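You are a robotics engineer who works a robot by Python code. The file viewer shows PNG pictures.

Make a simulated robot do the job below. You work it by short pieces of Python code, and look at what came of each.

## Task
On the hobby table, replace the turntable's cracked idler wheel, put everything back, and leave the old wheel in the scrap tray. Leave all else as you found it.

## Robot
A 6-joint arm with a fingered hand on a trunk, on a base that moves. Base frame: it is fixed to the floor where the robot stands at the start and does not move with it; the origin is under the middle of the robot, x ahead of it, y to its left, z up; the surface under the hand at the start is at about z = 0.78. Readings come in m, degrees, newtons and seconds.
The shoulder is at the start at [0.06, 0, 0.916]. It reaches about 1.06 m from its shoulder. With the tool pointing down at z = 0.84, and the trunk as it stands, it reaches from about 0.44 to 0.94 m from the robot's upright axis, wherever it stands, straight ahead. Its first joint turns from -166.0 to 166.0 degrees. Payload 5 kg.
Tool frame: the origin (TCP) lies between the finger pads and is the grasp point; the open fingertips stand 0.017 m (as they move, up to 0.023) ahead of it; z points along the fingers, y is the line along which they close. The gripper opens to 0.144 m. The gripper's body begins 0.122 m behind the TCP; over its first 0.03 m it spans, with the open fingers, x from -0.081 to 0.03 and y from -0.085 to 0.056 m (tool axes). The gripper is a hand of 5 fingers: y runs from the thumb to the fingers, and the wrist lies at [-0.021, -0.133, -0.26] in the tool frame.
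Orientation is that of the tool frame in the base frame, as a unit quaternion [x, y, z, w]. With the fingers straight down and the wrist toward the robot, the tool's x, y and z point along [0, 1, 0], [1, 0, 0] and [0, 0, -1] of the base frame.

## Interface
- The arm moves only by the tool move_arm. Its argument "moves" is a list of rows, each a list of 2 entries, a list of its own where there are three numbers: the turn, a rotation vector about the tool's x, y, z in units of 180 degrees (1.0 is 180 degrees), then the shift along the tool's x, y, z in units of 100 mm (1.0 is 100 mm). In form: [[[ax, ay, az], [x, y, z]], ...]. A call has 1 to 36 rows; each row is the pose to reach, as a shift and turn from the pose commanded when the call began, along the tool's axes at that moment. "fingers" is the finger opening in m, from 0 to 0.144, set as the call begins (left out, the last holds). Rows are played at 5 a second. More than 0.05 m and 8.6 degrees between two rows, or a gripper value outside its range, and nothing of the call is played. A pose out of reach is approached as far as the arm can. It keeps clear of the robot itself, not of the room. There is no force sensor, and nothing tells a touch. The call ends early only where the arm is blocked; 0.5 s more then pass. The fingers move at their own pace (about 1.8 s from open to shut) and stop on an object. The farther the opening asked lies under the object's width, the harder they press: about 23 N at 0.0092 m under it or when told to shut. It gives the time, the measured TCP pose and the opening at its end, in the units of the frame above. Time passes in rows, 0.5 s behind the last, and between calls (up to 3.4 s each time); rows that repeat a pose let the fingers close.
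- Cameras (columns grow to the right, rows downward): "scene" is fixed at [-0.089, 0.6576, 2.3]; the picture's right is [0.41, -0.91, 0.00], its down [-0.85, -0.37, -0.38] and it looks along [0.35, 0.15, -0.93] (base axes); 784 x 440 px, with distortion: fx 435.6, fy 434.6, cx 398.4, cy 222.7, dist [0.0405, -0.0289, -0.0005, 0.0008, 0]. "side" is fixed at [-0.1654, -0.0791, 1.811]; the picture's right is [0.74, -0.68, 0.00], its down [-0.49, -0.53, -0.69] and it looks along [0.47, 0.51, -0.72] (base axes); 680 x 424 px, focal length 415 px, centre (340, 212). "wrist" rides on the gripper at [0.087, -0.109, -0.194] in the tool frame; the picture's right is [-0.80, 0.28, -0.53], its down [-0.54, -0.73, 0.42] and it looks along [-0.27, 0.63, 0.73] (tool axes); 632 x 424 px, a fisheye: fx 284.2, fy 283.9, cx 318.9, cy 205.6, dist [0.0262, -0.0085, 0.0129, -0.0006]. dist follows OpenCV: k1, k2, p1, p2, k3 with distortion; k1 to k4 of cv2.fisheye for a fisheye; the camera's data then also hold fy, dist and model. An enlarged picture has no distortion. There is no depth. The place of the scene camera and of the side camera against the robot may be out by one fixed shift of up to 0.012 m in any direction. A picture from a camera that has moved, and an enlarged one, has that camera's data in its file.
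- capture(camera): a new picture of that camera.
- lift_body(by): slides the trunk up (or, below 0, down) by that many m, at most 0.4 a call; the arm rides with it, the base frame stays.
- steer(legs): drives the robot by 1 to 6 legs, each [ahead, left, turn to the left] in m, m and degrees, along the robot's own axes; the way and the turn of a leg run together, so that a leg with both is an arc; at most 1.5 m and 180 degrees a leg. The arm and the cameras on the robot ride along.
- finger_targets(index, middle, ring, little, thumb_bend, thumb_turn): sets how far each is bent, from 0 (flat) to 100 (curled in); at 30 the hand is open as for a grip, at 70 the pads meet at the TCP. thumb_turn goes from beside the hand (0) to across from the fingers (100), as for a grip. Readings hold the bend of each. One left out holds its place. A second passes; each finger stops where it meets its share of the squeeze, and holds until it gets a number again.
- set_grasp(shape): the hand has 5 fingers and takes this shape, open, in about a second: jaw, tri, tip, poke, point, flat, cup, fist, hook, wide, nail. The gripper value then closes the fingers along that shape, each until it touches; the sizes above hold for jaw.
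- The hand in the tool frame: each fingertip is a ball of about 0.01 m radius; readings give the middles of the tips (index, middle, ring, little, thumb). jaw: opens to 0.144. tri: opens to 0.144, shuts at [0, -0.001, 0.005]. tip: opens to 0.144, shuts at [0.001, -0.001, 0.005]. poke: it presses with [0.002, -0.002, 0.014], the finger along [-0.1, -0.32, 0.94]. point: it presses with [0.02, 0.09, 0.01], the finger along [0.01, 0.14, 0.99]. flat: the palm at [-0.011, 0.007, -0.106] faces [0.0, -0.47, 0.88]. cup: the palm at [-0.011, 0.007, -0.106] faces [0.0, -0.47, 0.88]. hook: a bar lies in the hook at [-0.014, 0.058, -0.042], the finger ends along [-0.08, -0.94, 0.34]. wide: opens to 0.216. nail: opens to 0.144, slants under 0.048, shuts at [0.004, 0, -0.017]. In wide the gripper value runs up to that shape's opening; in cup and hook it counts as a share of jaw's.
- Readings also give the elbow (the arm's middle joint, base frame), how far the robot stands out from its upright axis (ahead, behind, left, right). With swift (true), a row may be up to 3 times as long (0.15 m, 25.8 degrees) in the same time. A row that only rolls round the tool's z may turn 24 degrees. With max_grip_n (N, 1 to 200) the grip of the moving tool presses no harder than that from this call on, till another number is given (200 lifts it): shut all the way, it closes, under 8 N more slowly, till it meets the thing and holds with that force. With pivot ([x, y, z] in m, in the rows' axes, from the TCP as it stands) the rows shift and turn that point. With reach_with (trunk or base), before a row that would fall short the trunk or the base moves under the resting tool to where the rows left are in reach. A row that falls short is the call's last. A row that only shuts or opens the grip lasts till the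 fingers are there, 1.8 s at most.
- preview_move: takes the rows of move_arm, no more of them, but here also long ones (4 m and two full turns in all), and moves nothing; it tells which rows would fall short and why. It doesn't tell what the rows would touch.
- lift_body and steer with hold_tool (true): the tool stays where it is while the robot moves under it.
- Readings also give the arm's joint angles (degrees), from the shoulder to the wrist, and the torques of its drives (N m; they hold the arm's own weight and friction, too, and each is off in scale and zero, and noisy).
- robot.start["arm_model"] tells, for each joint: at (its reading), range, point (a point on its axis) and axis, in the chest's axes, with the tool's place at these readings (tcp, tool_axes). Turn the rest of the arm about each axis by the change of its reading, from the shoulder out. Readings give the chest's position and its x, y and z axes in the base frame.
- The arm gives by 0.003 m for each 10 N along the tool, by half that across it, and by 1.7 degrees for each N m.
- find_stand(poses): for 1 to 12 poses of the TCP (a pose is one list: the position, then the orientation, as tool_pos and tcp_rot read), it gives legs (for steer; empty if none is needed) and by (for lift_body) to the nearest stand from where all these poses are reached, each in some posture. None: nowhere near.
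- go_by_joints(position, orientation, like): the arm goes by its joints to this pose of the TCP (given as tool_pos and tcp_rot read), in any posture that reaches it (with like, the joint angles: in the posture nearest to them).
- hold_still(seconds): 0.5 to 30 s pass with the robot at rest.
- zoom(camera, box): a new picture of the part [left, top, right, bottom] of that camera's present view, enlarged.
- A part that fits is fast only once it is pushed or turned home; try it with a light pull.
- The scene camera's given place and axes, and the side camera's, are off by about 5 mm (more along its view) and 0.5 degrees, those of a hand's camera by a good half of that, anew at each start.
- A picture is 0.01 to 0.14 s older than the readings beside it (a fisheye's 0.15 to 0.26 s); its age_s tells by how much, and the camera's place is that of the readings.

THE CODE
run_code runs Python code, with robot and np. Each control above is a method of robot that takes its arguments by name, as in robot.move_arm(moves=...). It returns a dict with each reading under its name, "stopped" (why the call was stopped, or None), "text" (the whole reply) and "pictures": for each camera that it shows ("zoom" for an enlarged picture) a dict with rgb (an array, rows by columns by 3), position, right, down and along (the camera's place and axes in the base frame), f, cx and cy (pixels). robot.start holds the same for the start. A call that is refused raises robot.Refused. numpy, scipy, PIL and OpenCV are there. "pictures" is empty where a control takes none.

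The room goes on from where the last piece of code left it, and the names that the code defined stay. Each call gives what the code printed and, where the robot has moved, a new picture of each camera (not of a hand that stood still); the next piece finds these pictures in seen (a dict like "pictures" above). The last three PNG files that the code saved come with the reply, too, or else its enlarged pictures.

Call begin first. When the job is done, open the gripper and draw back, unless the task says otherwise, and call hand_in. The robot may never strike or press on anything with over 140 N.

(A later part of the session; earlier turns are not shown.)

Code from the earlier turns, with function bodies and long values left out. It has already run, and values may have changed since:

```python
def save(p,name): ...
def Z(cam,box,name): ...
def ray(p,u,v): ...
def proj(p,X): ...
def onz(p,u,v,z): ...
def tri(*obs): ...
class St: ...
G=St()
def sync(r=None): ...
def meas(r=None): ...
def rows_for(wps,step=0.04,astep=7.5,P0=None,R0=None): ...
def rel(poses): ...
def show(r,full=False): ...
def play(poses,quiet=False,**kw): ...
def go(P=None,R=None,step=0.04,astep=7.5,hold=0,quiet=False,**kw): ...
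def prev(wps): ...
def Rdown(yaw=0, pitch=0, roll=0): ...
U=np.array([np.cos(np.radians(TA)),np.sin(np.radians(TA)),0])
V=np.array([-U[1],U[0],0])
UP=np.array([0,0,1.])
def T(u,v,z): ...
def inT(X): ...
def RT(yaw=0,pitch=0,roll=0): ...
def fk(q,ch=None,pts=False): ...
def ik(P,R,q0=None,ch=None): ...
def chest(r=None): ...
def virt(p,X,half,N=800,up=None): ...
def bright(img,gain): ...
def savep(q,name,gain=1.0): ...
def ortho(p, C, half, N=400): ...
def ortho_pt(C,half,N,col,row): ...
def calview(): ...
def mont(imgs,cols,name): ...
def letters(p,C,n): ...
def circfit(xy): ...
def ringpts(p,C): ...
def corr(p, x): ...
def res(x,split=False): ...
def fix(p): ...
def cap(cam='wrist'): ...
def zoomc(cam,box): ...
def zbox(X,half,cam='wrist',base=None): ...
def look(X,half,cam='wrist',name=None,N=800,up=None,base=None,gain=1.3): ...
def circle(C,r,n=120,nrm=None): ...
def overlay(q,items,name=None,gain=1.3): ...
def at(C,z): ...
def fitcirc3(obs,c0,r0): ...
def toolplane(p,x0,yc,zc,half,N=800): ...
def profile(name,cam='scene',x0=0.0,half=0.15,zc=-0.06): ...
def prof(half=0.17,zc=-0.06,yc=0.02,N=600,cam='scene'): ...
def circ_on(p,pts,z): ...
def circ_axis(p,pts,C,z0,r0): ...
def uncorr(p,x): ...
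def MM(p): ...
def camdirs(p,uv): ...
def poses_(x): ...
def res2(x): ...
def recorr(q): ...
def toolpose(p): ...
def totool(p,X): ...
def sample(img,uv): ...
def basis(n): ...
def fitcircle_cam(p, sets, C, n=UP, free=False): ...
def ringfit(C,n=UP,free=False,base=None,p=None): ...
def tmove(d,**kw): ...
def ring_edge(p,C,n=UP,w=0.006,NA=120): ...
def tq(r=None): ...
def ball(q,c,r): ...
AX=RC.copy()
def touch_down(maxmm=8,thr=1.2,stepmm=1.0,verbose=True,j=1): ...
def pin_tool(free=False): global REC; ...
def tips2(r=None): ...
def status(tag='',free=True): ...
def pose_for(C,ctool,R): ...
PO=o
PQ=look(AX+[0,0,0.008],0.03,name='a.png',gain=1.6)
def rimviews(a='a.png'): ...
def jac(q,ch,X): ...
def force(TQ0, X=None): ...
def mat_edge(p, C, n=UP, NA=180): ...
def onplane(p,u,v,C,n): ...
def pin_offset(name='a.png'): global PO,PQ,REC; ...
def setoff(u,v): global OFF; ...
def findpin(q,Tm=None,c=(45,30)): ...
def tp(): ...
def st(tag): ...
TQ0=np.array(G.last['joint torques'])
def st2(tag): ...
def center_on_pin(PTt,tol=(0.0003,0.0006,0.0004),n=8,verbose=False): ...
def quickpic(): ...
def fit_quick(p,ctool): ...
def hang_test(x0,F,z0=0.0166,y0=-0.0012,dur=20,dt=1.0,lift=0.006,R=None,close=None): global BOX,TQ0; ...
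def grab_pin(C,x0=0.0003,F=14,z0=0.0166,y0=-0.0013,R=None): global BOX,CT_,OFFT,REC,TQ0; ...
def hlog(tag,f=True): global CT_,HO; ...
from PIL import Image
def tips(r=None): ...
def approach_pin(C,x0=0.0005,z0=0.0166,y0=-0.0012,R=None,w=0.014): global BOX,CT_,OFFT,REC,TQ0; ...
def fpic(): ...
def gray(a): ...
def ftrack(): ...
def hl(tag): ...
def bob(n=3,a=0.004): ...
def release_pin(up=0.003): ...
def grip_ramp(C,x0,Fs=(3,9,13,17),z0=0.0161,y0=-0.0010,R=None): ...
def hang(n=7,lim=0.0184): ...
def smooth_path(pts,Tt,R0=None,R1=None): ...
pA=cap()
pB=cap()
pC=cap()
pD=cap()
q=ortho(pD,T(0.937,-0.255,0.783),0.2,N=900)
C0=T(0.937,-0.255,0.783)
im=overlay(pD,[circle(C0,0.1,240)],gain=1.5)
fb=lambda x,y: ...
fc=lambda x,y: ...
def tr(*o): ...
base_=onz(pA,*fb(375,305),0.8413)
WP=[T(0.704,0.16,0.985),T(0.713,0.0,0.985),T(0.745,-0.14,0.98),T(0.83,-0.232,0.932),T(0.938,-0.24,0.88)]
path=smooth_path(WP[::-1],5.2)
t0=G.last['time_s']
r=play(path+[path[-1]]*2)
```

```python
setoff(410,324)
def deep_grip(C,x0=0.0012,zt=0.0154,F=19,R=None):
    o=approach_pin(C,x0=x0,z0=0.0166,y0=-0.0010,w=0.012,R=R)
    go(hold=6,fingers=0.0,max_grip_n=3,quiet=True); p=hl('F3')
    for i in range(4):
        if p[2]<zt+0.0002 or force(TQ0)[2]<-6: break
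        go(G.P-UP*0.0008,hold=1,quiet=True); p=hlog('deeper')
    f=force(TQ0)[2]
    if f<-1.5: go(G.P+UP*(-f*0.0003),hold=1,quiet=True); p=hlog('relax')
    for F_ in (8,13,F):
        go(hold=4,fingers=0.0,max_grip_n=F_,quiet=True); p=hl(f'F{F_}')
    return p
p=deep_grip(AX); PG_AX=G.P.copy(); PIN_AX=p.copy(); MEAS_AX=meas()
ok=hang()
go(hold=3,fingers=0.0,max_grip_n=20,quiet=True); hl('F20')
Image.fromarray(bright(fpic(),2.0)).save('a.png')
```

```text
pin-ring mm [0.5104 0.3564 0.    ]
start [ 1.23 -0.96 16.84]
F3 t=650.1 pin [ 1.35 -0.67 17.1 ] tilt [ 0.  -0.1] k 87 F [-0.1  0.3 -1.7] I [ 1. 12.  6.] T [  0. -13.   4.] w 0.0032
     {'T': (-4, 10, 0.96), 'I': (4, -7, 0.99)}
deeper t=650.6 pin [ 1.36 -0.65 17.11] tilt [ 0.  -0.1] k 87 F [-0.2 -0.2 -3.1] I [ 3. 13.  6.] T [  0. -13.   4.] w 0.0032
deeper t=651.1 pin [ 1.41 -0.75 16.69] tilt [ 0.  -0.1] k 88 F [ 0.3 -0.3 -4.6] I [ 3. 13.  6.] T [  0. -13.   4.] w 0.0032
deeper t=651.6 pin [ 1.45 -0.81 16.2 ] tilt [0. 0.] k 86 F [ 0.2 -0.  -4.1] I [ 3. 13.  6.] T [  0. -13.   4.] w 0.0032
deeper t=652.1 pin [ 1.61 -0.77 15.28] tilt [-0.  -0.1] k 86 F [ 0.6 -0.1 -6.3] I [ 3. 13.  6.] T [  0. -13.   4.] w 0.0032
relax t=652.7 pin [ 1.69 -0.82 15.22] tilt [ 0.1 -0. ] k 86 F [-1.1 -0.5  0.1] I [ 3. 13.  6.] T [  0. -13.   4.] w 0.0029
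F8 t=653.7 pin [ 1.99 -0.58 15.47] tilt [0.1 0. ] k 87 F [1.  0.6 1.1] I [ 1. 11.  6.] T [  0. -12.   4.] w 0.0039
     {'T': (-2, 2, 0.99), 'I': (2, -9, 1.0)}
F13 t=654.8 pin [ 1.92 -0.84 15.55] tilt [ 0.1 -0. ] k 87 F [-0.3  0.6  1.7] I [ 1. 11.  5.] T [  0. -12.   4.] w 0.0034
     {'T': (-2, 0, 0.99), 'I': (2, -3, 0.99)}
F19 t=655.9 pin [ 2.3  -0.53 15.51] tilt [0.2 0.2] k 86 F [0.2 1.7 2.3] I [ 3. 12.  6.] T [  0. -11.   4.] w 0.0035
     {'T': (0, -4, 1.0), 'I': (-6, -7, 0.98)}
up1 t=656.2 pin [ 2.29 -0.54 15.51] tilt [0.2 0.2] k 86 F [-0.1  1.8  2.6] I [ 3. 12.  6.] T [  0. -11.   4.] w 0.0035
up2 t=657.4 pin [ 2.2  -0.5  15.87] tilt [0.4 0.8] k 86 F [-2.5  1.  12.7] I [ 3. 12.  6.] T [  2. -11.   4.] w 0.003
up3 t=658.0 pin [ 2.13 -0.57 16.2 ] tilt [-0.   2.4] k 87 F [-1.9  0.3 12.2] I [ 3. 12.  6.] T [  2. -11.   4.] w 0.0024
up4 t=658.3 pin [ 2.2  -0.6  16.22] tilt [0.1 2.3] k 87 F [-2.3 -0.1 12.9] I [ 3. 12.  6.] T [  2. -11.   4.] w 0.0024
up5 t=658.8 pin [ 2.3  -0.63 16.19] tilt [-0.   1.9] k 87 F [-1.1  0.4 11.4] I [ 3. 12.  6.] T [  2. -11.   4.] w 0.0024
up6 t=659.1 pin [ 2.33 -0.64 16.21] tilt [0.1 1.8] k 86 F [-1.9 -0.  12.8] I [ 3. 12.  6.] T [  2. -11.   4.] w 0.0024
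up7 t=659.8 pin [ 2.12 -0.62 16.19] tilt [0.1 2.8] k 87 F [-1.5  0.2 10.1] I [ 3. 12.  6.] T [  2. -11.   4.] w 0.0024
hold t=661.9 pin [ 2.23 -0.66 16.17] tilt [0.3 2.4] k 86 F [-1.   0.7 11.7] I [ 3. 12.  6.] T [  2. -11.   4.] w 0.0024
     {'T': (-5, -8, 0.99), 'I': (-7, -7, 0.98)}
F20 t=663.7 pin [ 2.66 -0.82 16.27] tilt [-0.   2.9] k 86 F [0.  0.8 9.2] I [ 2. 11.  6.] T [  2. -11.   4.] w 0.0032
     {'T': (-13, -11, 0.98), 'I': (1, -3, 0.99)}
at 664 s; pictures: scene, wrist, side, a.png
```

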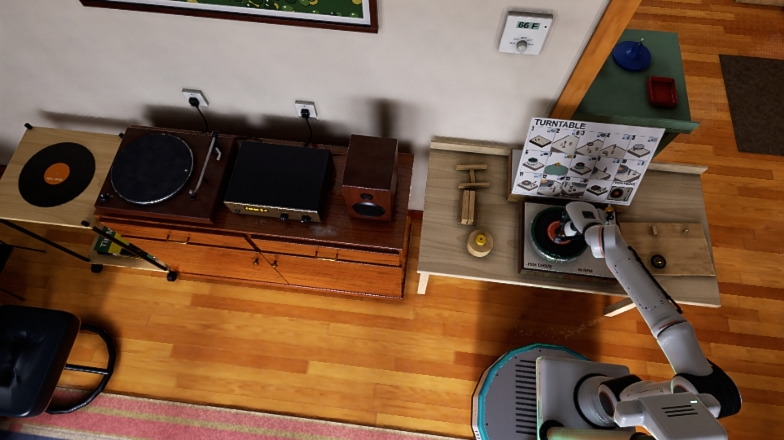

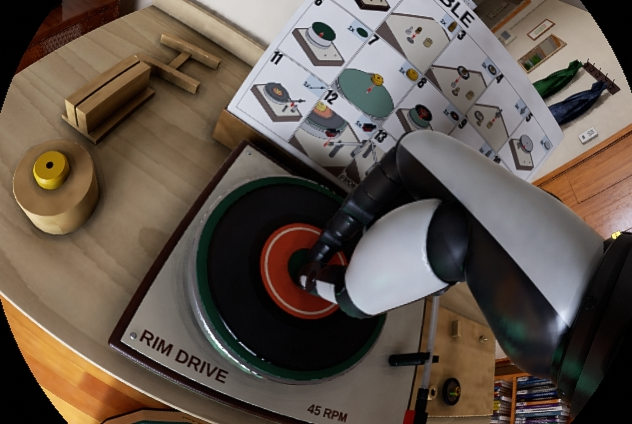

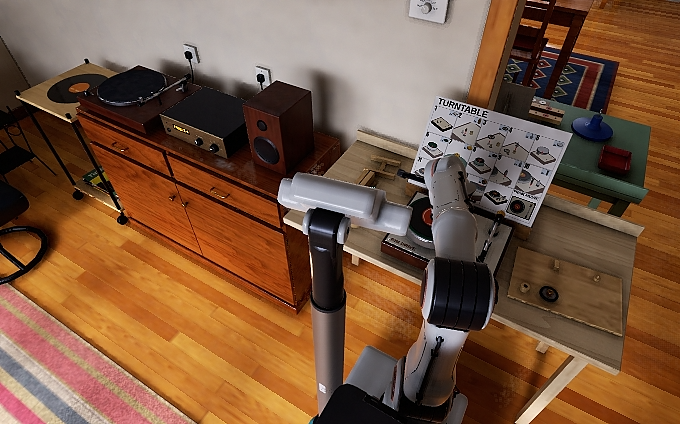

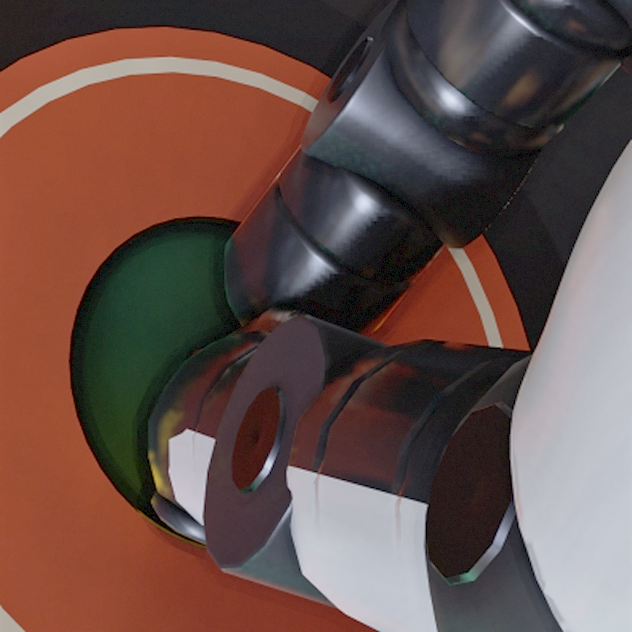

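```python
def set_down(n=12,thr=1.5,log=False):
    for i in range(n):
        go(G.P-UP*0.001,hold=0,quiet=True); f=force(TQ0)
        if log: hlog(f'dn {G.P[2]:.4f}')
        if f[2]<thr: break
    return hlog('down')
set_down()
release_pin(0.002)
go(at(AX,0.95)-V*0.025,hold=3,quiet=True)
REC=AX.copy(); pin_offset()
```

```text
down t=669.0 pin [ 1.68 -0.72 15.71] tilt [0.3 0.4] k 86 F [ 1.2  0.5 -2.3] I [ 2. 10.  5.] T [ -1. -11.   4.] w 0.0029
F2 t=670.2 pin [ 1.87 -0.99 15.76] tilt [ 0.  -0.1] k 87 F [-0.4  0.5 -4.1] I [ 2. 13.  7.] T [ -0. -13.   4.] w 0.0037
slid t=670.9 pin [ 1.72 -0.91 16.12] tilt [-0.   0.1] k 87 F [-0.6  1.7 -0.3] I [ 1. 12.  6.] T [  0. -14.   6.] w 0.0025
ring [0.7024 0.1601 0.8835] tool [24.2122 -2.837  67.0128] tilt [0.0647 0.0054]
at 675 s; pictures: scene, wrist, side, a.png
```

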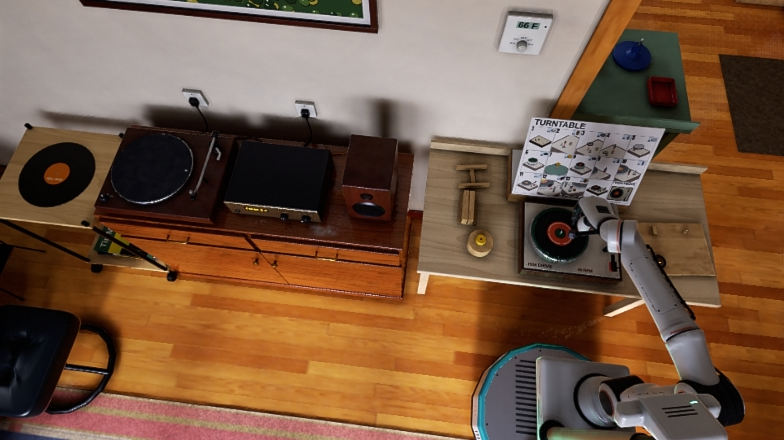

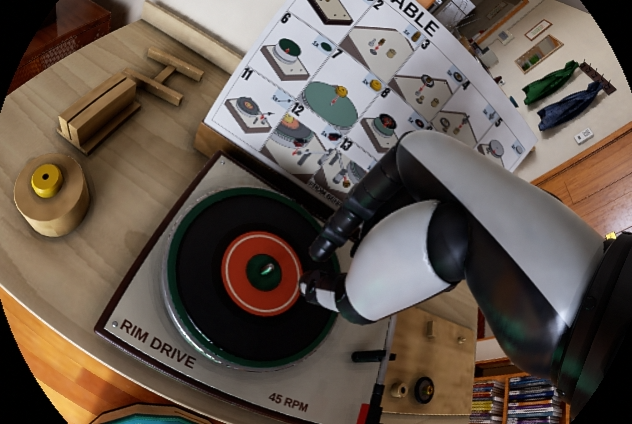

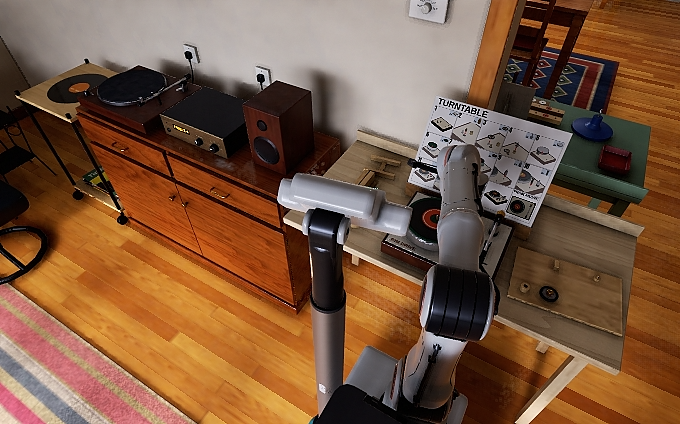

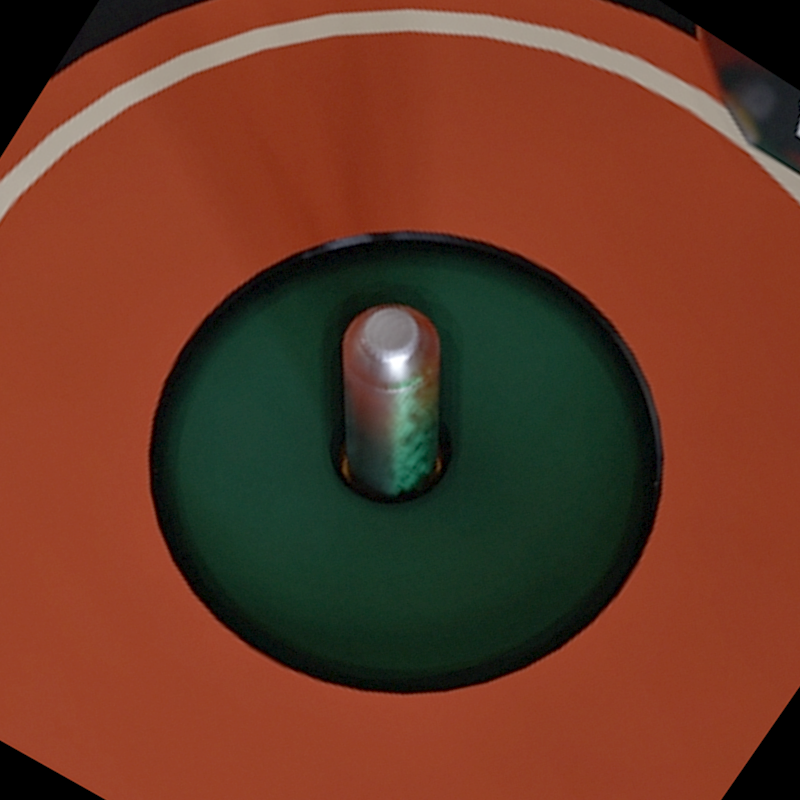

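```python
setoff(390,331)
p=grip_ramp(AX,0.0011,Fs=(3,9,13,18),z0=0.0160); PG_AX=G.P.copy(); PIN_AX=p.copy(); MEAS_AX=meas()
ok=hang()
Image.fromarray(bright(fpic(),2.0)).save('a.png')
```

```text
pin-ring mm [1.5699 0.3816 0.    ]
start [ 1.39 -1.47 16.08]
F3 t=682.0 pin [ 1.41 -1.54 15.62] tilt [ 0.1 -0.1] k 87 F [ 0.4  0.  -0. ] I [ 2. 11.  6.] T [ -0. -12.   5.] w 0.0004
     {'T': (-4, 8, 0.92), 'I': (-1, 2, 0.99)}
F9 t=683.1 pin [ 1.51 -1.53 15.32] tilt [ 0.1 -0.1] k 87 F [1.1 0.3 1.4] I [ 2. 11.  6.] T [  0. -12.   4.] w 0.0027
     {'T': (-3, 7, 0.95), 'I': (0, 1, 1.0)}
F13 t=684.2 pin [ 1.72 -1.37 15.1 ] tilt [0.2 0.1] k 87 F [0.7 0.9 1.8] I [ 2. 10.  6.] T [  0. -12.   4.] w 0.0026
     {'T': (-2, 2, 0.98), 'I': (-3, -1, 0.95)}
F18 t=685.3 pin [ 1.62 -1.41 15.23] tilt [0.3 0.1] k 87 F [0.5 0.7 1.8] I [ 2. 10.  6.] T [  0. -12.   4.] w 0.0019
     {'T': (-2, 0, 0.98), 'I': (-2, 5, 1.0)}
up1 t=685.7 pin [ 1.63 -1.43 15.19] tilt [0.3 0.1] k 87 F [-1.4 -0.3  4.8] I [ 2. 10.  6.] T [  0. -12.   4.] w 0.0016
up2 t=686.2 pin [ 1.71 -1.31 15.38] tilt [0.3 0. ] k 87 F [-1.7  1.3  6.9] I [ 2. 10.  6.] T [  0. -12.   4.] w 0.0015
up3 t=686.6 pin [ 1.42 -1.18 15.68] tilt [0.3 0.5] k 87 F [-2.7 -0.1  9.5] I [ 2. 10.  6.] T [  0. -12.   4.] w 0.0015
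up4 t=687.0 pin [ 1.52 -1.15 15.78] tilt [0.3 0.3] k 87 F [-1.8 -0.3 11.9] I [ 2. 10.  6.] T [  0. -12.   4.] w 0.0016
up5 t=687.4 pin [ 1.53 -1.22 16.08] tilt [0.6 0.5] k 87 F [-3.  -0.8 14.2] I [ 2. 10.  6.] T [  0. -12.   4.] w 0.0016
up6 t=688.1 pin [ 1.58 -1.18 16.05] tilt [0.3 0.3] k 87 F [-2.4 -0.7 12.6] I [ 2. 10.  6.] T [  0. -12.   4.] w 0.0011
up7 t=688.5 pin [ 1.57 -1.27 16.07] tilt [0.9 0.5] k 87 F [-2.8 -0.4 13.6] I [ 2. 10.  6.] T [  0. -12.   4.] w 0.0011
hold t=690.5 pin [ 1.61 -1.33 15.96] tilt [1.  0.5] k 87 F [-1.9 -0.1 12.4] I [ 2. 10.  6.] T [  0. -12.   4.] w 0.0015
     {'T': (-1, -2, 0.98), 'I': (-2, 4, 0.96)}
at 691 s; pictures: scene, wrist, side, a.png
```

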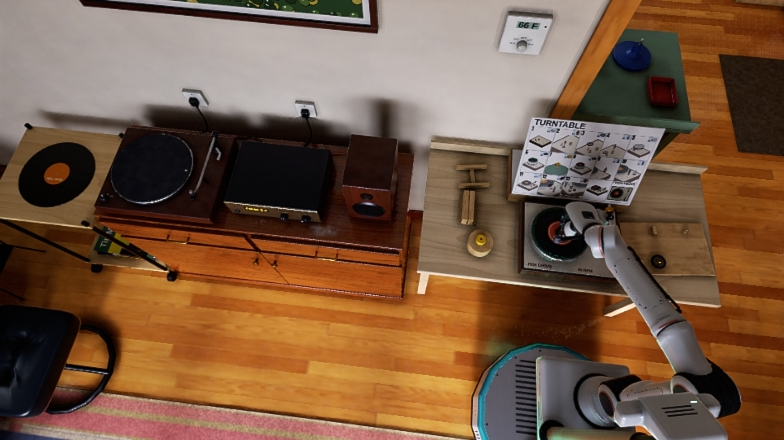

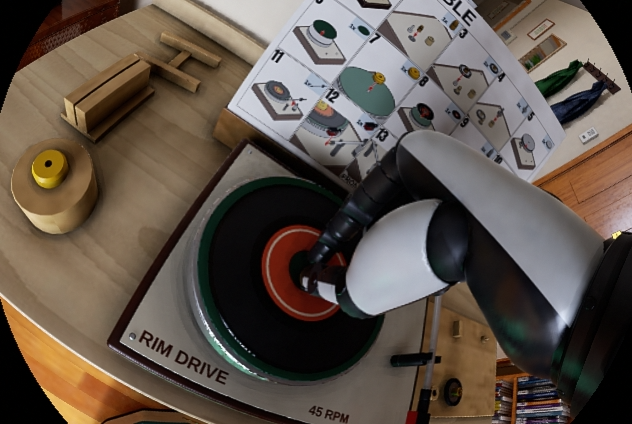

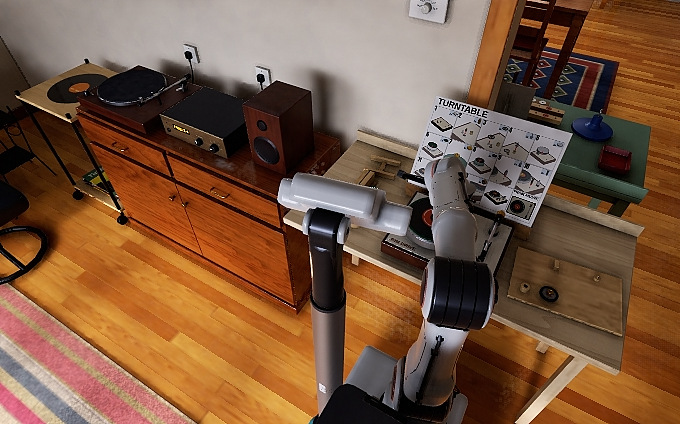

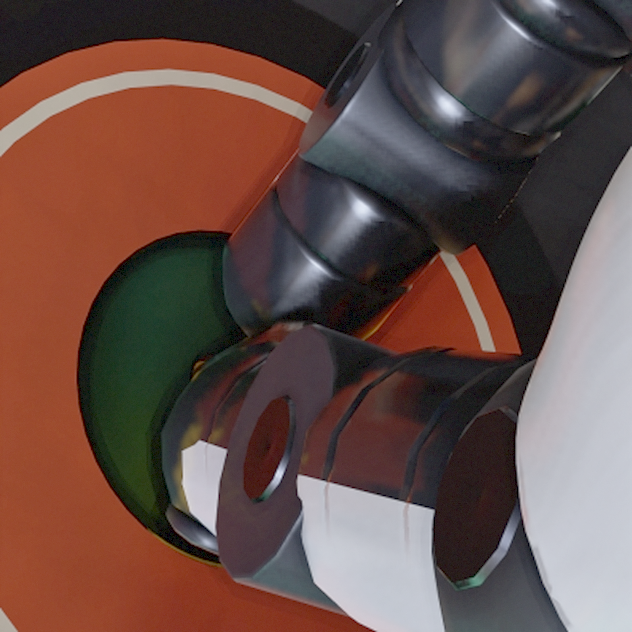

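```python
P0=G.P.copy(); RING_HANG=HO['c'].copy(); print('cmd',inT(G.P),'ring',inT(HO['c']))
p=bob()
if p[2]<0.0165:
    path=smooth_path([G.P,G.P+UP*0.022],1.6); play(path+[path[-1]],quiet=True); p=hl('out'); print(inT(HO['c']))
    G.last=robot.hold_still(seconds=1.0); p=hl('hold')
    G.last=robot.hold_still(seconds=1.3); p=hl('hold'); print(inT(HO['c']))
Image.fromarray(bright(fpic(),2.0)).save('a.png')
```

```text
cmd [0.7043 0.158  0.9057] ring [0.7026 0.1592 0.887 ]
bob t=692.2 pin [ 1.48 -1.33 16.1 ] tilt [0.8 1.1] k 87 F [-2.4 -0.2 13.2] I [ 2. 10.  6.] T [  0. -12.   4.] w 0.0015
     {'T': (-1, -2, 0.98), 'I': (-2, 4, 1.0)}
out t=694.1 pin [ 1.71 -1.69 16.17] tilt [2.5 0.2] k 87 F [-0.2  0.1 11.9] I [ 2. 10.  6.] T [  0. -12.   4.] w 0.0015
     {'T': (-1, -2, 0.97), 'I': (-2, 4, 0.99)}
[0.7034 0.1587 0.9108]
hold t=695.5 pin [ 1.54 -1.77 16.15] tilt [2.8 0.8] k 87 F [-0.9 -0.  12.5] I [ 2. 10.  6.] T [  0. -12.   4.] w 0.0015
     {'T': (-1, -2, 0.97), 'I': (-2, 4, 0.99)}
hold t=696.9 pin [ 1.84 -1.68 16.44] tilt [2.6 0.4] k 88 F [-0.8 -0.1 12.3] I [ 2. 10.  6.] T [  0. -13.   4.] w 0.0008
     {'T': (-4, -9, 0.93), 'I': (-2, 4, 0.99)}
[0.7034 0.1589 0.9105]
at 697 s; pictures: scene, wrist, side, a.png
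```

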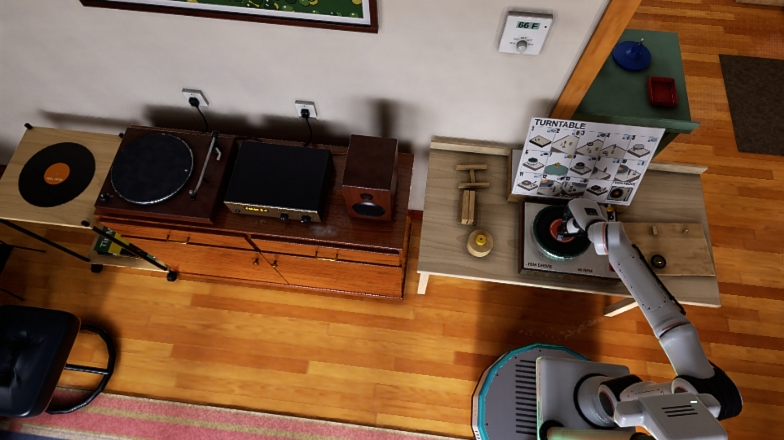

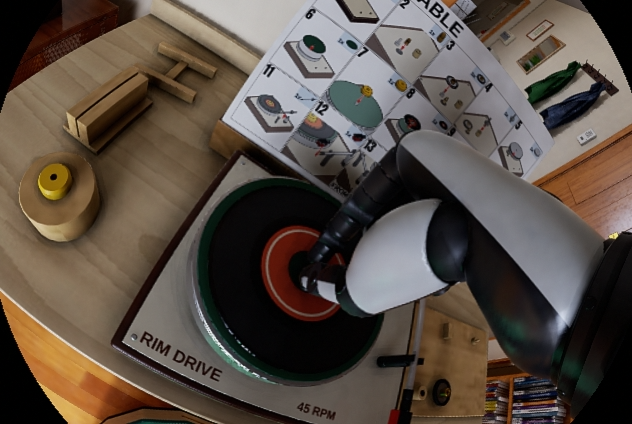

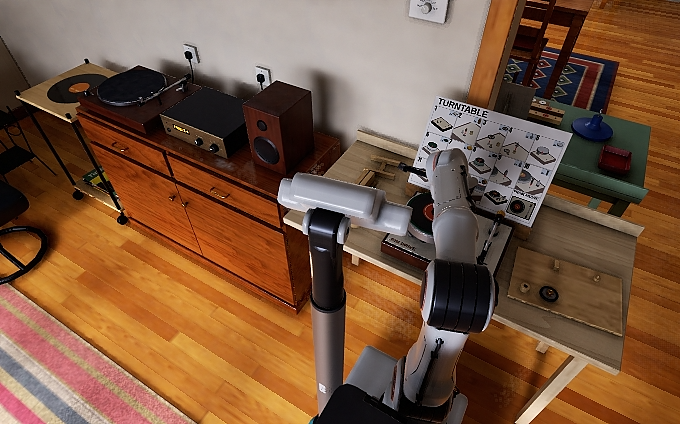

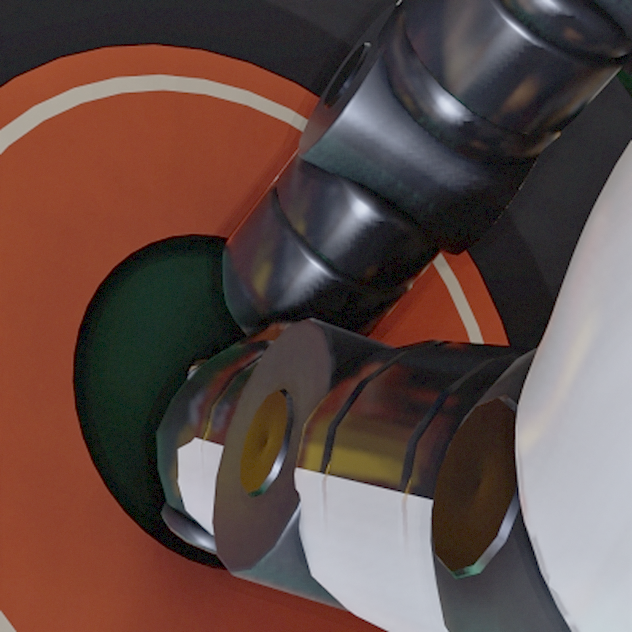

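```python
path=smooth_path([G.P,at(G.P,0.987)],2.0); play(path,quiet=True); p=hl('high'); print(inT(HO['c']))
if p[2]<0.0172 and 0.0003<p[0]<0.0026:
    W2=[G.P.copy(),T(0.713,0.0,0.987),T(0.745,-0.14,0.982),T(0.83,-0.232,0.934),T(0.938,-0.24,0.882)]
    path=smooth_path(W2,5.6); r=play(path); p=hlog('there',f=False); print(ftrack(),inT(HO['c']))
    if p[2]<0.0185:
        path=smooth_path([G.P,at(G.P,0.850)],1.4); play(path+[path[-1]],quiet=True); p=hlog('low',f=False); print(ftrack(),inT(HO['c']))
Image.fromarray(bright(fpic(),2.0)).save('a.png')
```

```text
high t=699.2 pin [ 1.84 -1.62 16.62] tilt [2.3 0.5] k 88 F [-0.8 -0.2 12.3] I [ 2. 10.  6.] T [  0. -13.   4.] w 0.0007
     {'T': (-4, -10, 0.93), 'I': (-2, 4, 0.99)}
[0.7019 0.1595 0.9703]
t 705.7 pos [0.9689 0.0497 0.8801] err mm [ 1.9644 -0.095  -1.9   ] rot err [-0.09  0.07 -0.05] w 0.001 stopped None
there t=705.7 pin [ 2.3  -2.05 17.06] tilt [2.1 0. ] k 88 F  I [ 2. 10.  6.] T [  0. -13.   4.] w 0.001
{'T': (-7, -1, 0.92), 'I': (-8, 1, 0.84)} [ 0.935  -0.239   0.8653]
low t=707.8 pin [ 2.34 -2.05 17.05] tilt [1.9 0.1] k 88 F  I [ 2. 10.  6.] T [  0. -13.   4.] w 0.001
{'T': (-7, -1, 0.92), 'I': (-8, 0, 0.83)} [ 0.9356 -0.2384  0.8308]
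at 708 s; pictures: scene, wrist, side, a.png
```

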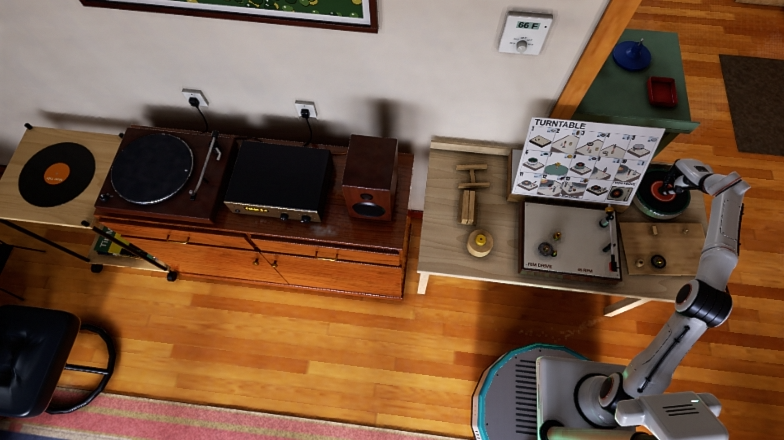

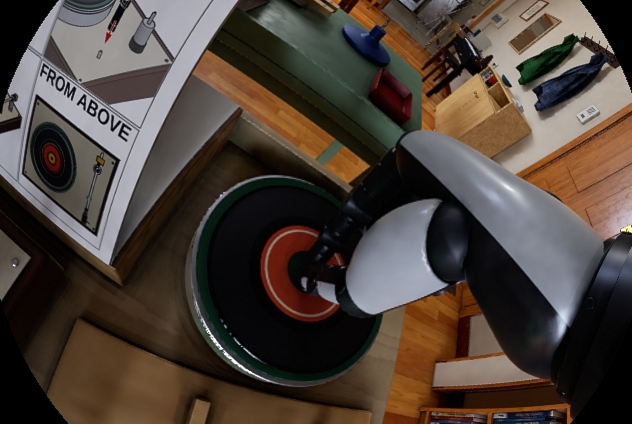

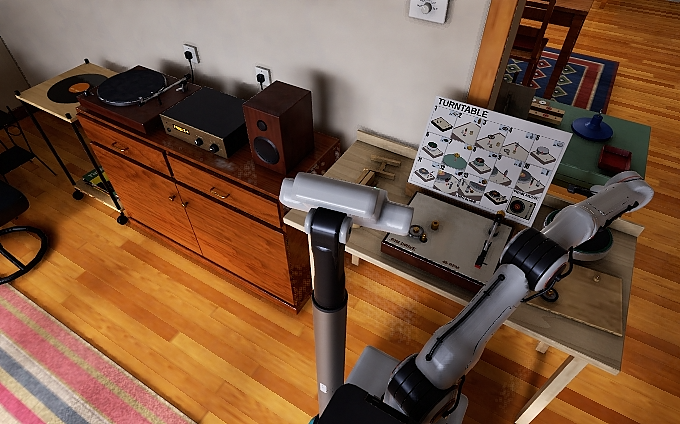

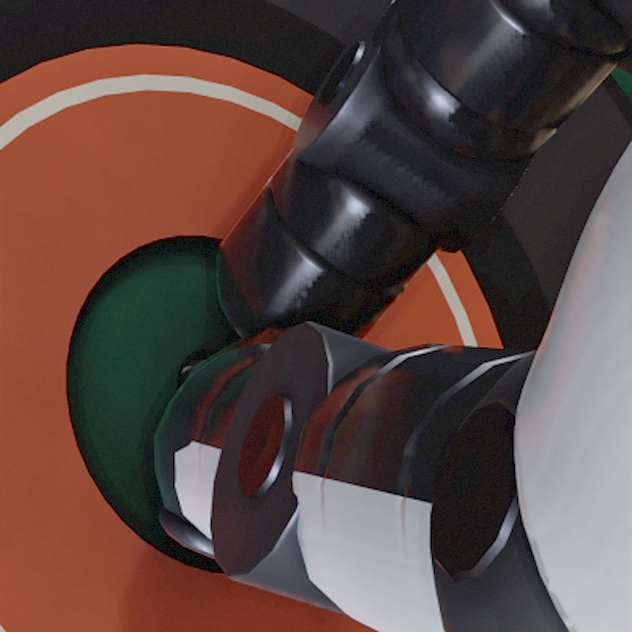

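```python
go(G.P-UP*0.005+U*0.001,step=0.002,hold=1,quiet=True)
TQ0=np.array(G.last['joint torques'])
for i in range(18):
    go(G.P-UP*0.001,hold=0,quiet=True); p=hlog(f'z={G.P[2]:.4f}'); print('      ring',inT(HO['c']))
    if force(TQ0)[2]<-13.5 or p[2]<0.0152: break
Image.fromarray(bright(fpic(),2.0)).save('a.png')
```

```text
z=0.8440 t=709.3 pin [ 2.28 -2.04 17.09] tilt [1.9 0.2] k 88 F [-0.6 -0.3  0.5] I [ 2. 10.  6.] T [  0. -13.   4.] w 0.001
      ring [ 0.9359 -0.2379  0.8262]
z=0.8430 t=710.0 pin [ 2.2  -1.96 17.17] tilt [1.7 0.5] k 88 F [-0.6 -0.4  1.2] I [ 2. 10.  6.] T [  0. -13.   4.] w 0.001
      ring [ 0.935  -0.2381  0.8242]
z=0.8420 t=710.6 pin [ 2.18 -2.03 17.18] tilt [1.9 0.4] k 88 F [-0.4 -0.1  0.3] I [ 2. 10.  6.] T [  0. -13.   4.] w 0.001
      ring [ 0.937  -0.2376  0.8242]
z=0.8410 t=710.9 pin [ 2.18 -1.96 17.1 ] tilt [1.7 0.6] k 88 F [-0.1  0.2  0.4] I [ 2. 10.  6.] T [  0. -13.   4.] w 0.0014
      ring [ 0.9353 -0.2375  0.8225]
z=0.8400 t=711.8 pin [ 2.2  -1.54 17.25] tilt [1.8 0.5] k 87 F [-0.5  0.1 -0.1] I [ 2. 10.  6.] T [  0. -13.   4.] w 0.0004
      ring [ 0.9368 -0.2376  0.8215]
z=0.8390 t=712.6 pin [ 1.99 -1.45 17.37] tilt [1.7 1. ] k 88 F [-0.  -0.2 -0.8] I [ 2. 10.  6.] T [  0. -13.   4.] w 0.0004
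      ring [ 0.9365 -0.2385  0.8197]
z=0.8380 t=713.5 pin [ 2.25 -1.47 17.28] tilt [1.4 0.4] k 87 F [-0.7 -0.2  0.1] I [ 2. 10.  6.] T [  0. -13.   4.] w 0.0003
      ring [ 0.9368 -0.2379  0.8191]
z=0.8370 t=714.1 pin [ 2.27 -1.36 17.37] tilt [1.  0.2] k 88 F [-0.9 -0.2  0.4] I [ 2. 10.  6.] T [  0. -13.   4.] w 0.0003
      ring [ 0.9353 -0.2387  0.8194]
z=0.8360 t=714.8 pin [ 2.26 -1.32 17.29] tilt [0.6 0.1] k 88 F [-0.2  0.1 -2.2] I [ 2. 10.  6.] T [  0. -13.   4.] w 0.0003
      ring [ 0.9372 -0.2387  0.8187]
z=0.8350 t=715.0 pin [ 2.32 -1.36 17.23] tilt [ 0.6 -0. ] k 88 F [-1.4 -0.5 -3.7] I [ 2. 10.  6.] T [  0. -13.   4.] w 0.0004
      ring [ 0.937  -0.2386  0.8185]
z=0.8340 t=715.4 pin [ 2.34 -1.23 17.16] tilt [ 0.4 -0.1] k 88 F [-0.9 -0.6 -6.8] I [ 2. 10.  6.] T [  0. -13.   4.] w 0.0004
      ring [ 0.9382 -0.2376  0.8196]
z=0.8330 t=715.9 pin [ 2.4  -1.17 16.88] tilt [ 0.3 -0.3] k 88 F [  0.9   0.8 -11.6] I [ 2. 10.  6.] T [  0. -13.   4.] w 0.0004
      ring [ 0.9378 -0.2375  0.8186]
z=0.8320 t=716.3 pin [ 2.2  -1.26 16.63] tilt [0.5 0.2] k 88 F [ -0.2   0.1 -14.7] I [ 2. 10.  6.] T [  0. -13.   4.] w 0.0004
      ring [ 0.9375 -0.2377  0.8184]
at 716 s; pictures: scene, wrist, side, a.png
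```

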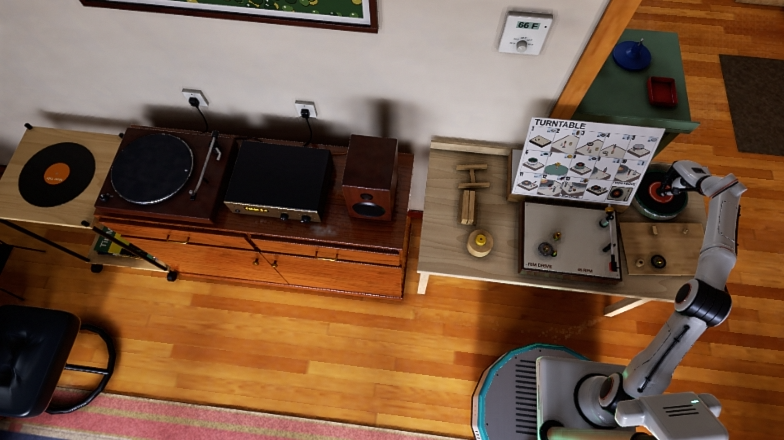

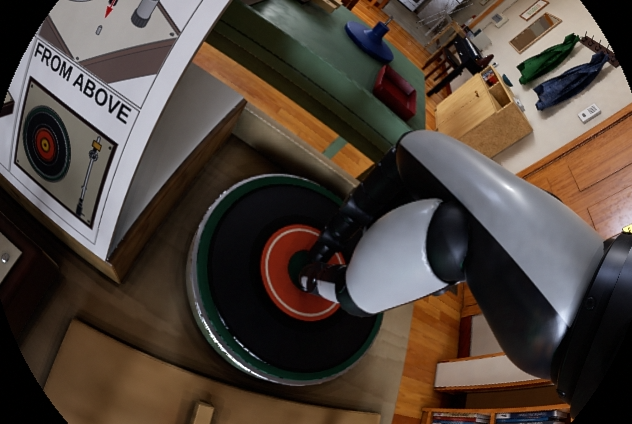

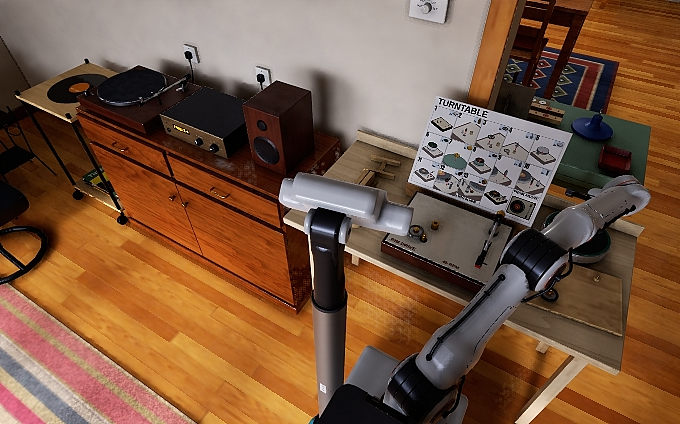

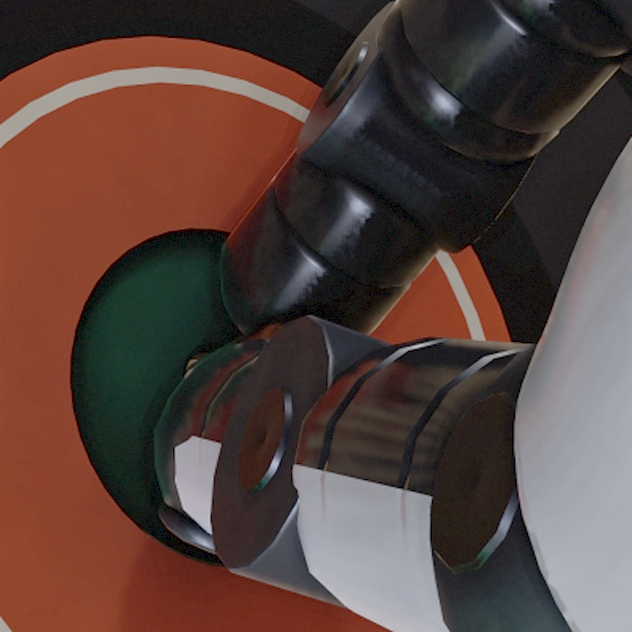

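```python
go(G.P+UP*0.001,hold=1,quiet=True); hlog('unload')
PG_PARK=G.P.copy(); PARKC=HO['c'].copy()
go(hold=4,fingers=0.010,quiet=True); hlog('open')
go(G.P+UP*0.03,step=0.006,hold=1,quiet=True)
go(at(PARKC,PARKC[2]+0.0667)-V*0.025,hold=3,quiet=True)
def pin_offset2(C,name='a.png'):
    global REC,PO,PQ
    PO=ringfit(C,free=True); REC=PO['c']; PQ=look(REC+[0,0,0.006],0.03,name=name,gain=1.8)
    print('ring',inT(REC),'tool',PO['tool']*1000,'tilt',np.degrees(inT(PO['n'])[:2]))
pin_offset2(PARKC); PARKC=REC.copy()
```

```text
unload t=716.8 pin [ 2.25 -1.27 16.45] tilt [0.6 0.1] k 88 F [  1.1   0.5 -14.5] I [ 2. 10.  6.] T [  0. -13.   4.] w 0.0004
open t=719.1 pin [ 2.04 -1.81 14.15] tilt [-0.1 -0.2] k 87 F [  1.    0.1 -14.3] I [ 2. 13.  6.] T [  1. -14.   4.] w 0.0092
ring [ 0.9358 -0.2387  0.8192] tool [24.4914 -0.817  65.3307] tilt [ 0.1804 -0.0588]
at 722 s; pictures: scene, wrist, side, a.png
```

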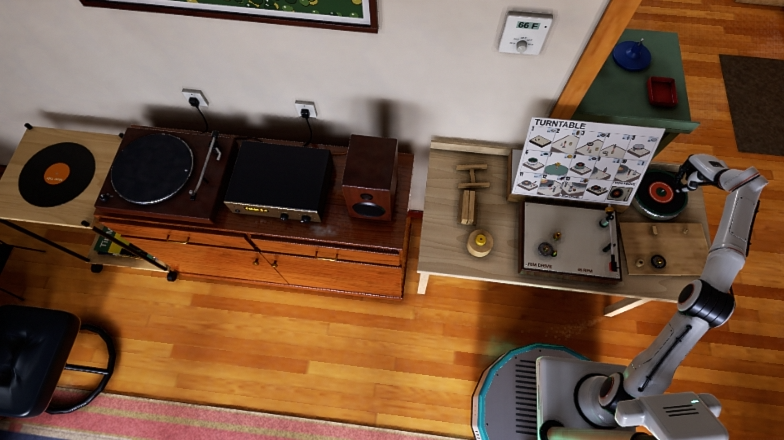

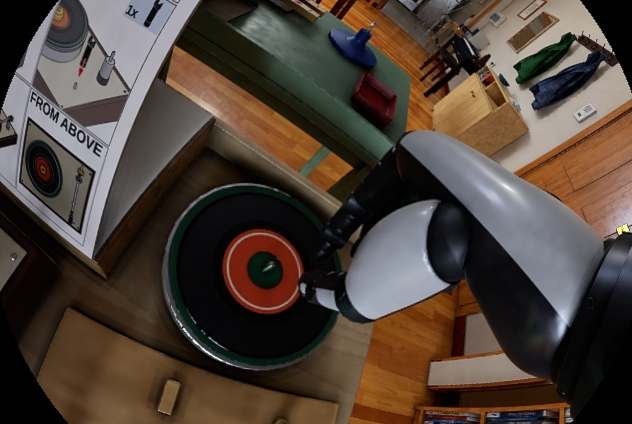

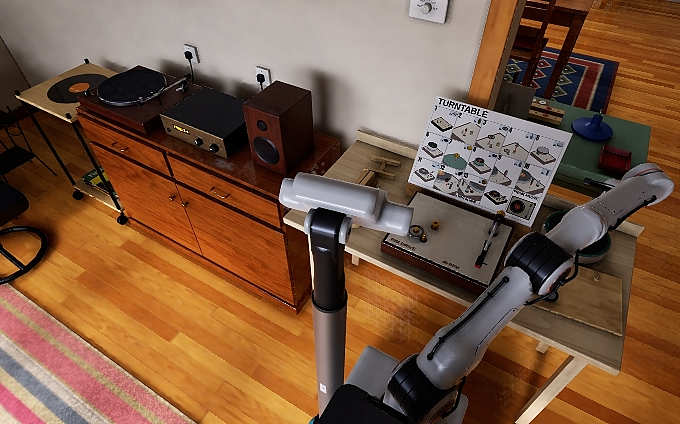

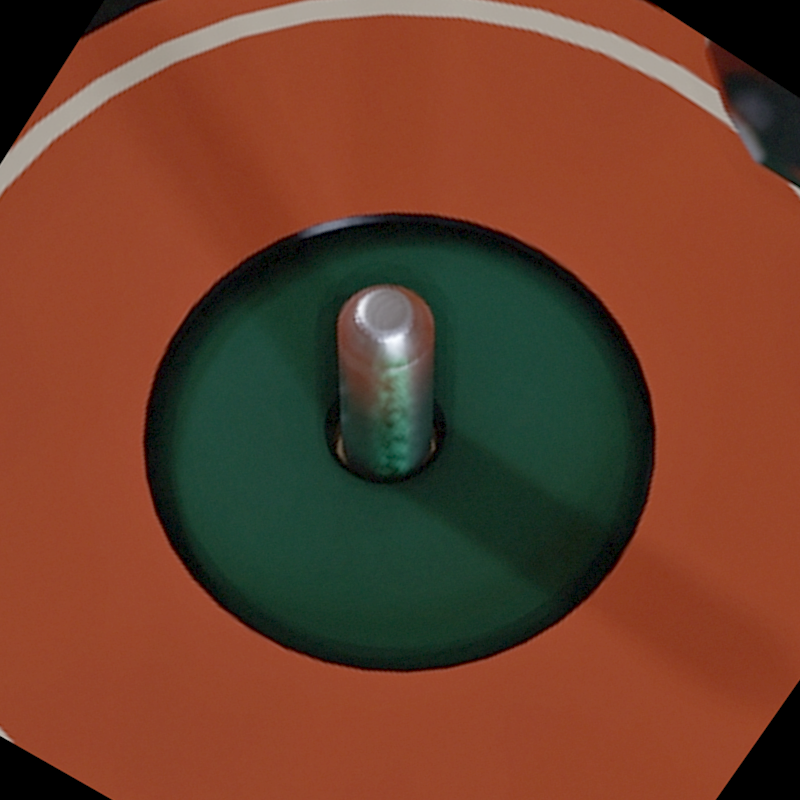

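```python
go(at(G.P,0.96),quiet=True)
play(rows_for([(T(0.76,-0.2,0.98),RT()),(T(0.70,0.12,0.97),RT())]),quiet=True)
go(T(0.70,0.13,0.935),hold=3,quiet=True)
ID0=T(0.667,0.215,0.86)
q1=look(T(0.675,0.195,0.855),0.06,name='a.png',gain=1.5)
w1=zbox(ID0,0.035); b1=zbox(at(AX,0.8633),0.02)
go(T(0.76,0.20,0.95),RT(-40),hold=3,quiet=True)
q2=look(T(0.675,0.195,0.855),0.06,name='b.png',gain=1.5)
w2=zbox(ID0,0.035); b2=zbox(at(AX,0.8633),0.02)
```

```text
at 730 s; pictures: scene, wrist, side, a.png, b.png
```

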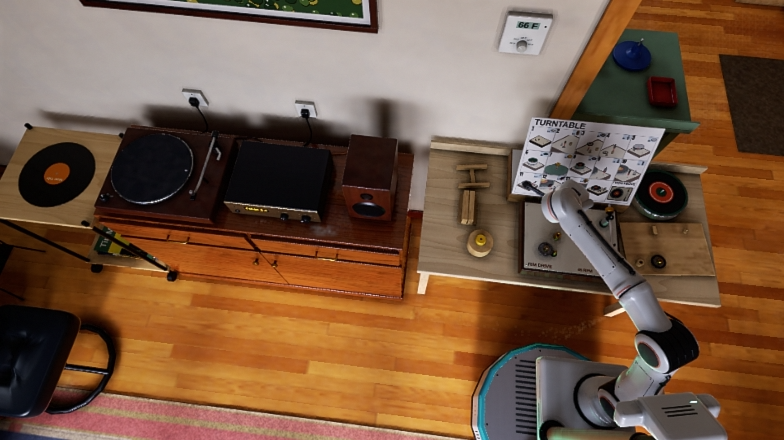

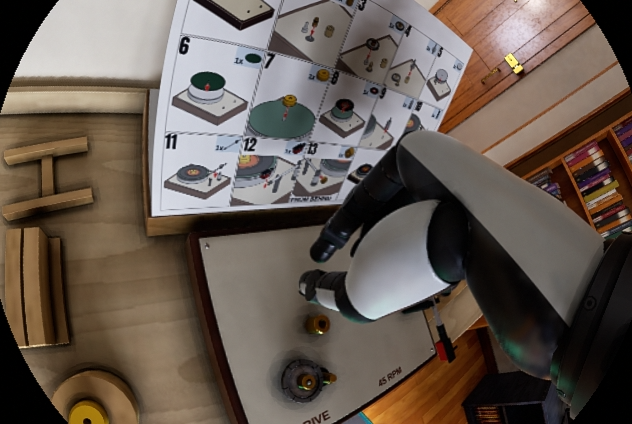

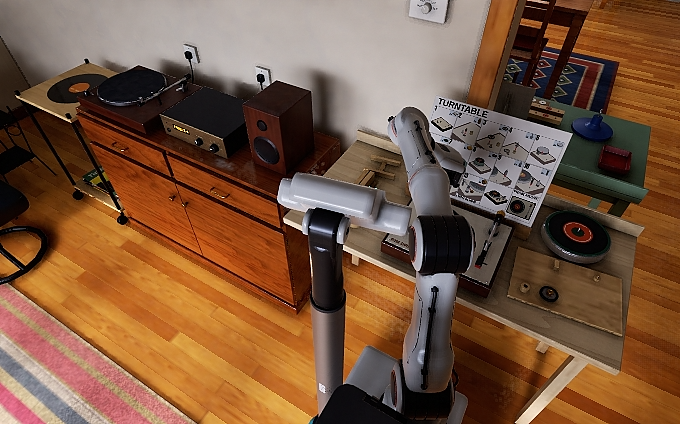

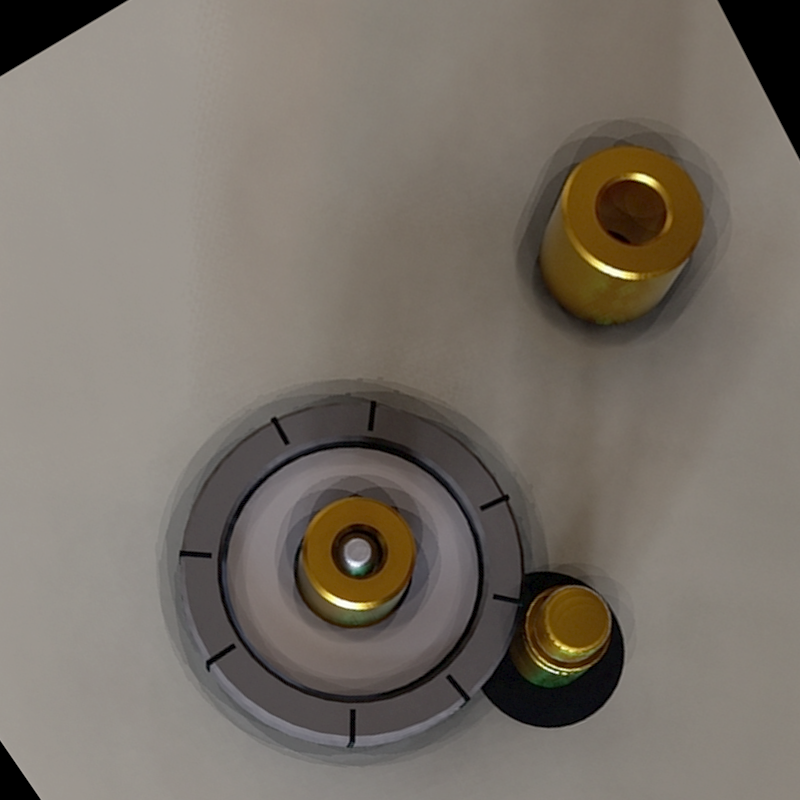

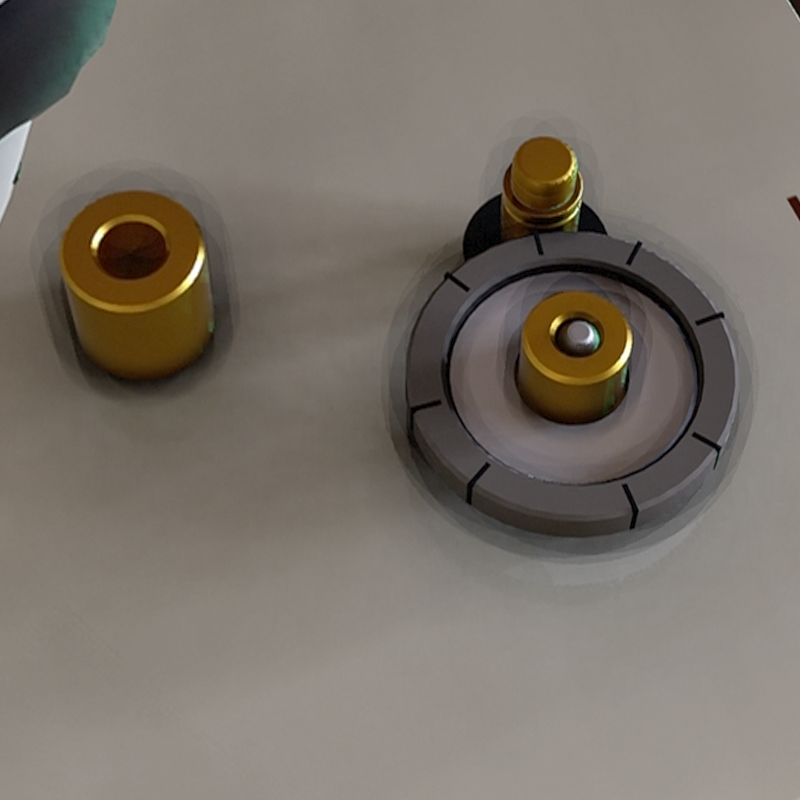

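```python
PTS={}
for nm,a,b in [('post',(357,551),(581,333)),('hub',(358,549),(577,333)),('bearing',(633,210),(132,247)),('pulley',(577,616),(545,161)),('crack1',(211,555),(629,486)),('crack2',(371,430),(440,404)),('crack3',(352,711),(697,322))]:
    X,e=tri((q1,*a),(q2,*b)); PTS[nm]=X; print(nm,inT(X),e)
print('AX',inT(AX))
```

```text
post [0.6489 0.2019 0.8684] [0.0004 0.0004]
hub [0.6494 0.2017 0.8681] [0.0005 0.0005]
bearing [0.704  0.1598 0.8632] [0.0004 0.0004]
pulley [0.6407 0.1708 0.8662] [0.0003 0.0003]
crack1 [0.6501 0.2224 0.8577] [0.0001 0.0001]
crack2 [0.6699 0.1991 0.8567] [0.0003 0.0003]
crack3 [0.6284 0.2015 0.8576] [0.0006 0.0006]
AX [0.7042 0.1596 0.8833]
at 730 s; pictures: none, as the robot has not moved
```

```python
IP=T(0.6492,0.2018,0.8682); BRG=PTS['bearing']
c,r=circ_on(q1,[(180,555),(350,397),(525,572),(352,738),(215,672),(500,490),(255,432),(465,703)],0.857); print('tyre',inT(c),r)
c,r=circ_on(q1,[(223,565),(352,442),(481,570),(352,698)],0.857); print('inner',inT(c),r)
c,r=circ_on(q1,[(303,548),(358,497),(414,550),(358,602)],0.868); print('hub',inT(c),r)
c,r=circ_on(q1,[(597,213),(633,180),(667,212),(632,245)],0.863); print('bearing bore',inT(c),r)
go(at(IP,0.96),RT(),quiet=True)
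G.last=robot.set_grasp(shape='tri')
go(hold=5,fingers=0.060,max_grip_n=200,quiet=True); print(tips())
go(pose_for(at(IP,0.853),[0,0.0007,0.005+0.03],RT())-U*0.001,hold=3); print(G.last['joint angles'])
q=look(at(IP,0.86),0.06,name='a.png',gain=1.6)
```

```text
tyre [0.649  0.2018 0.857 ] 0.024989315905888605
inner [0.6488 0.202  0.857 ] 0.01877708288548814
hub [0.649 0.202 0.868] 0.0076069638633600245
bearing bore [0.7034 0.1603 0.863 ] 0.005386204500340074
I(11.3,39.5,5.5) M(-11.7,40.0,5.5) R(-34.9,-9.7,-79.4) L(-51.0,-12.5,-88.3) T(-0.3,-41.2,3.8)
t 737.2 pos [0.5593 0.3842 0.8883] err mm [ 1.1026 -1.021   0.3   ] rot err [-0.09  0.07  0.11] w 0.0595 stopped None
[-29.2, -11.0, 0.0, 122.2, -40.9, 44.1, 36.2]
at 737 s; pictures: scene, wrist, side, a.png
```

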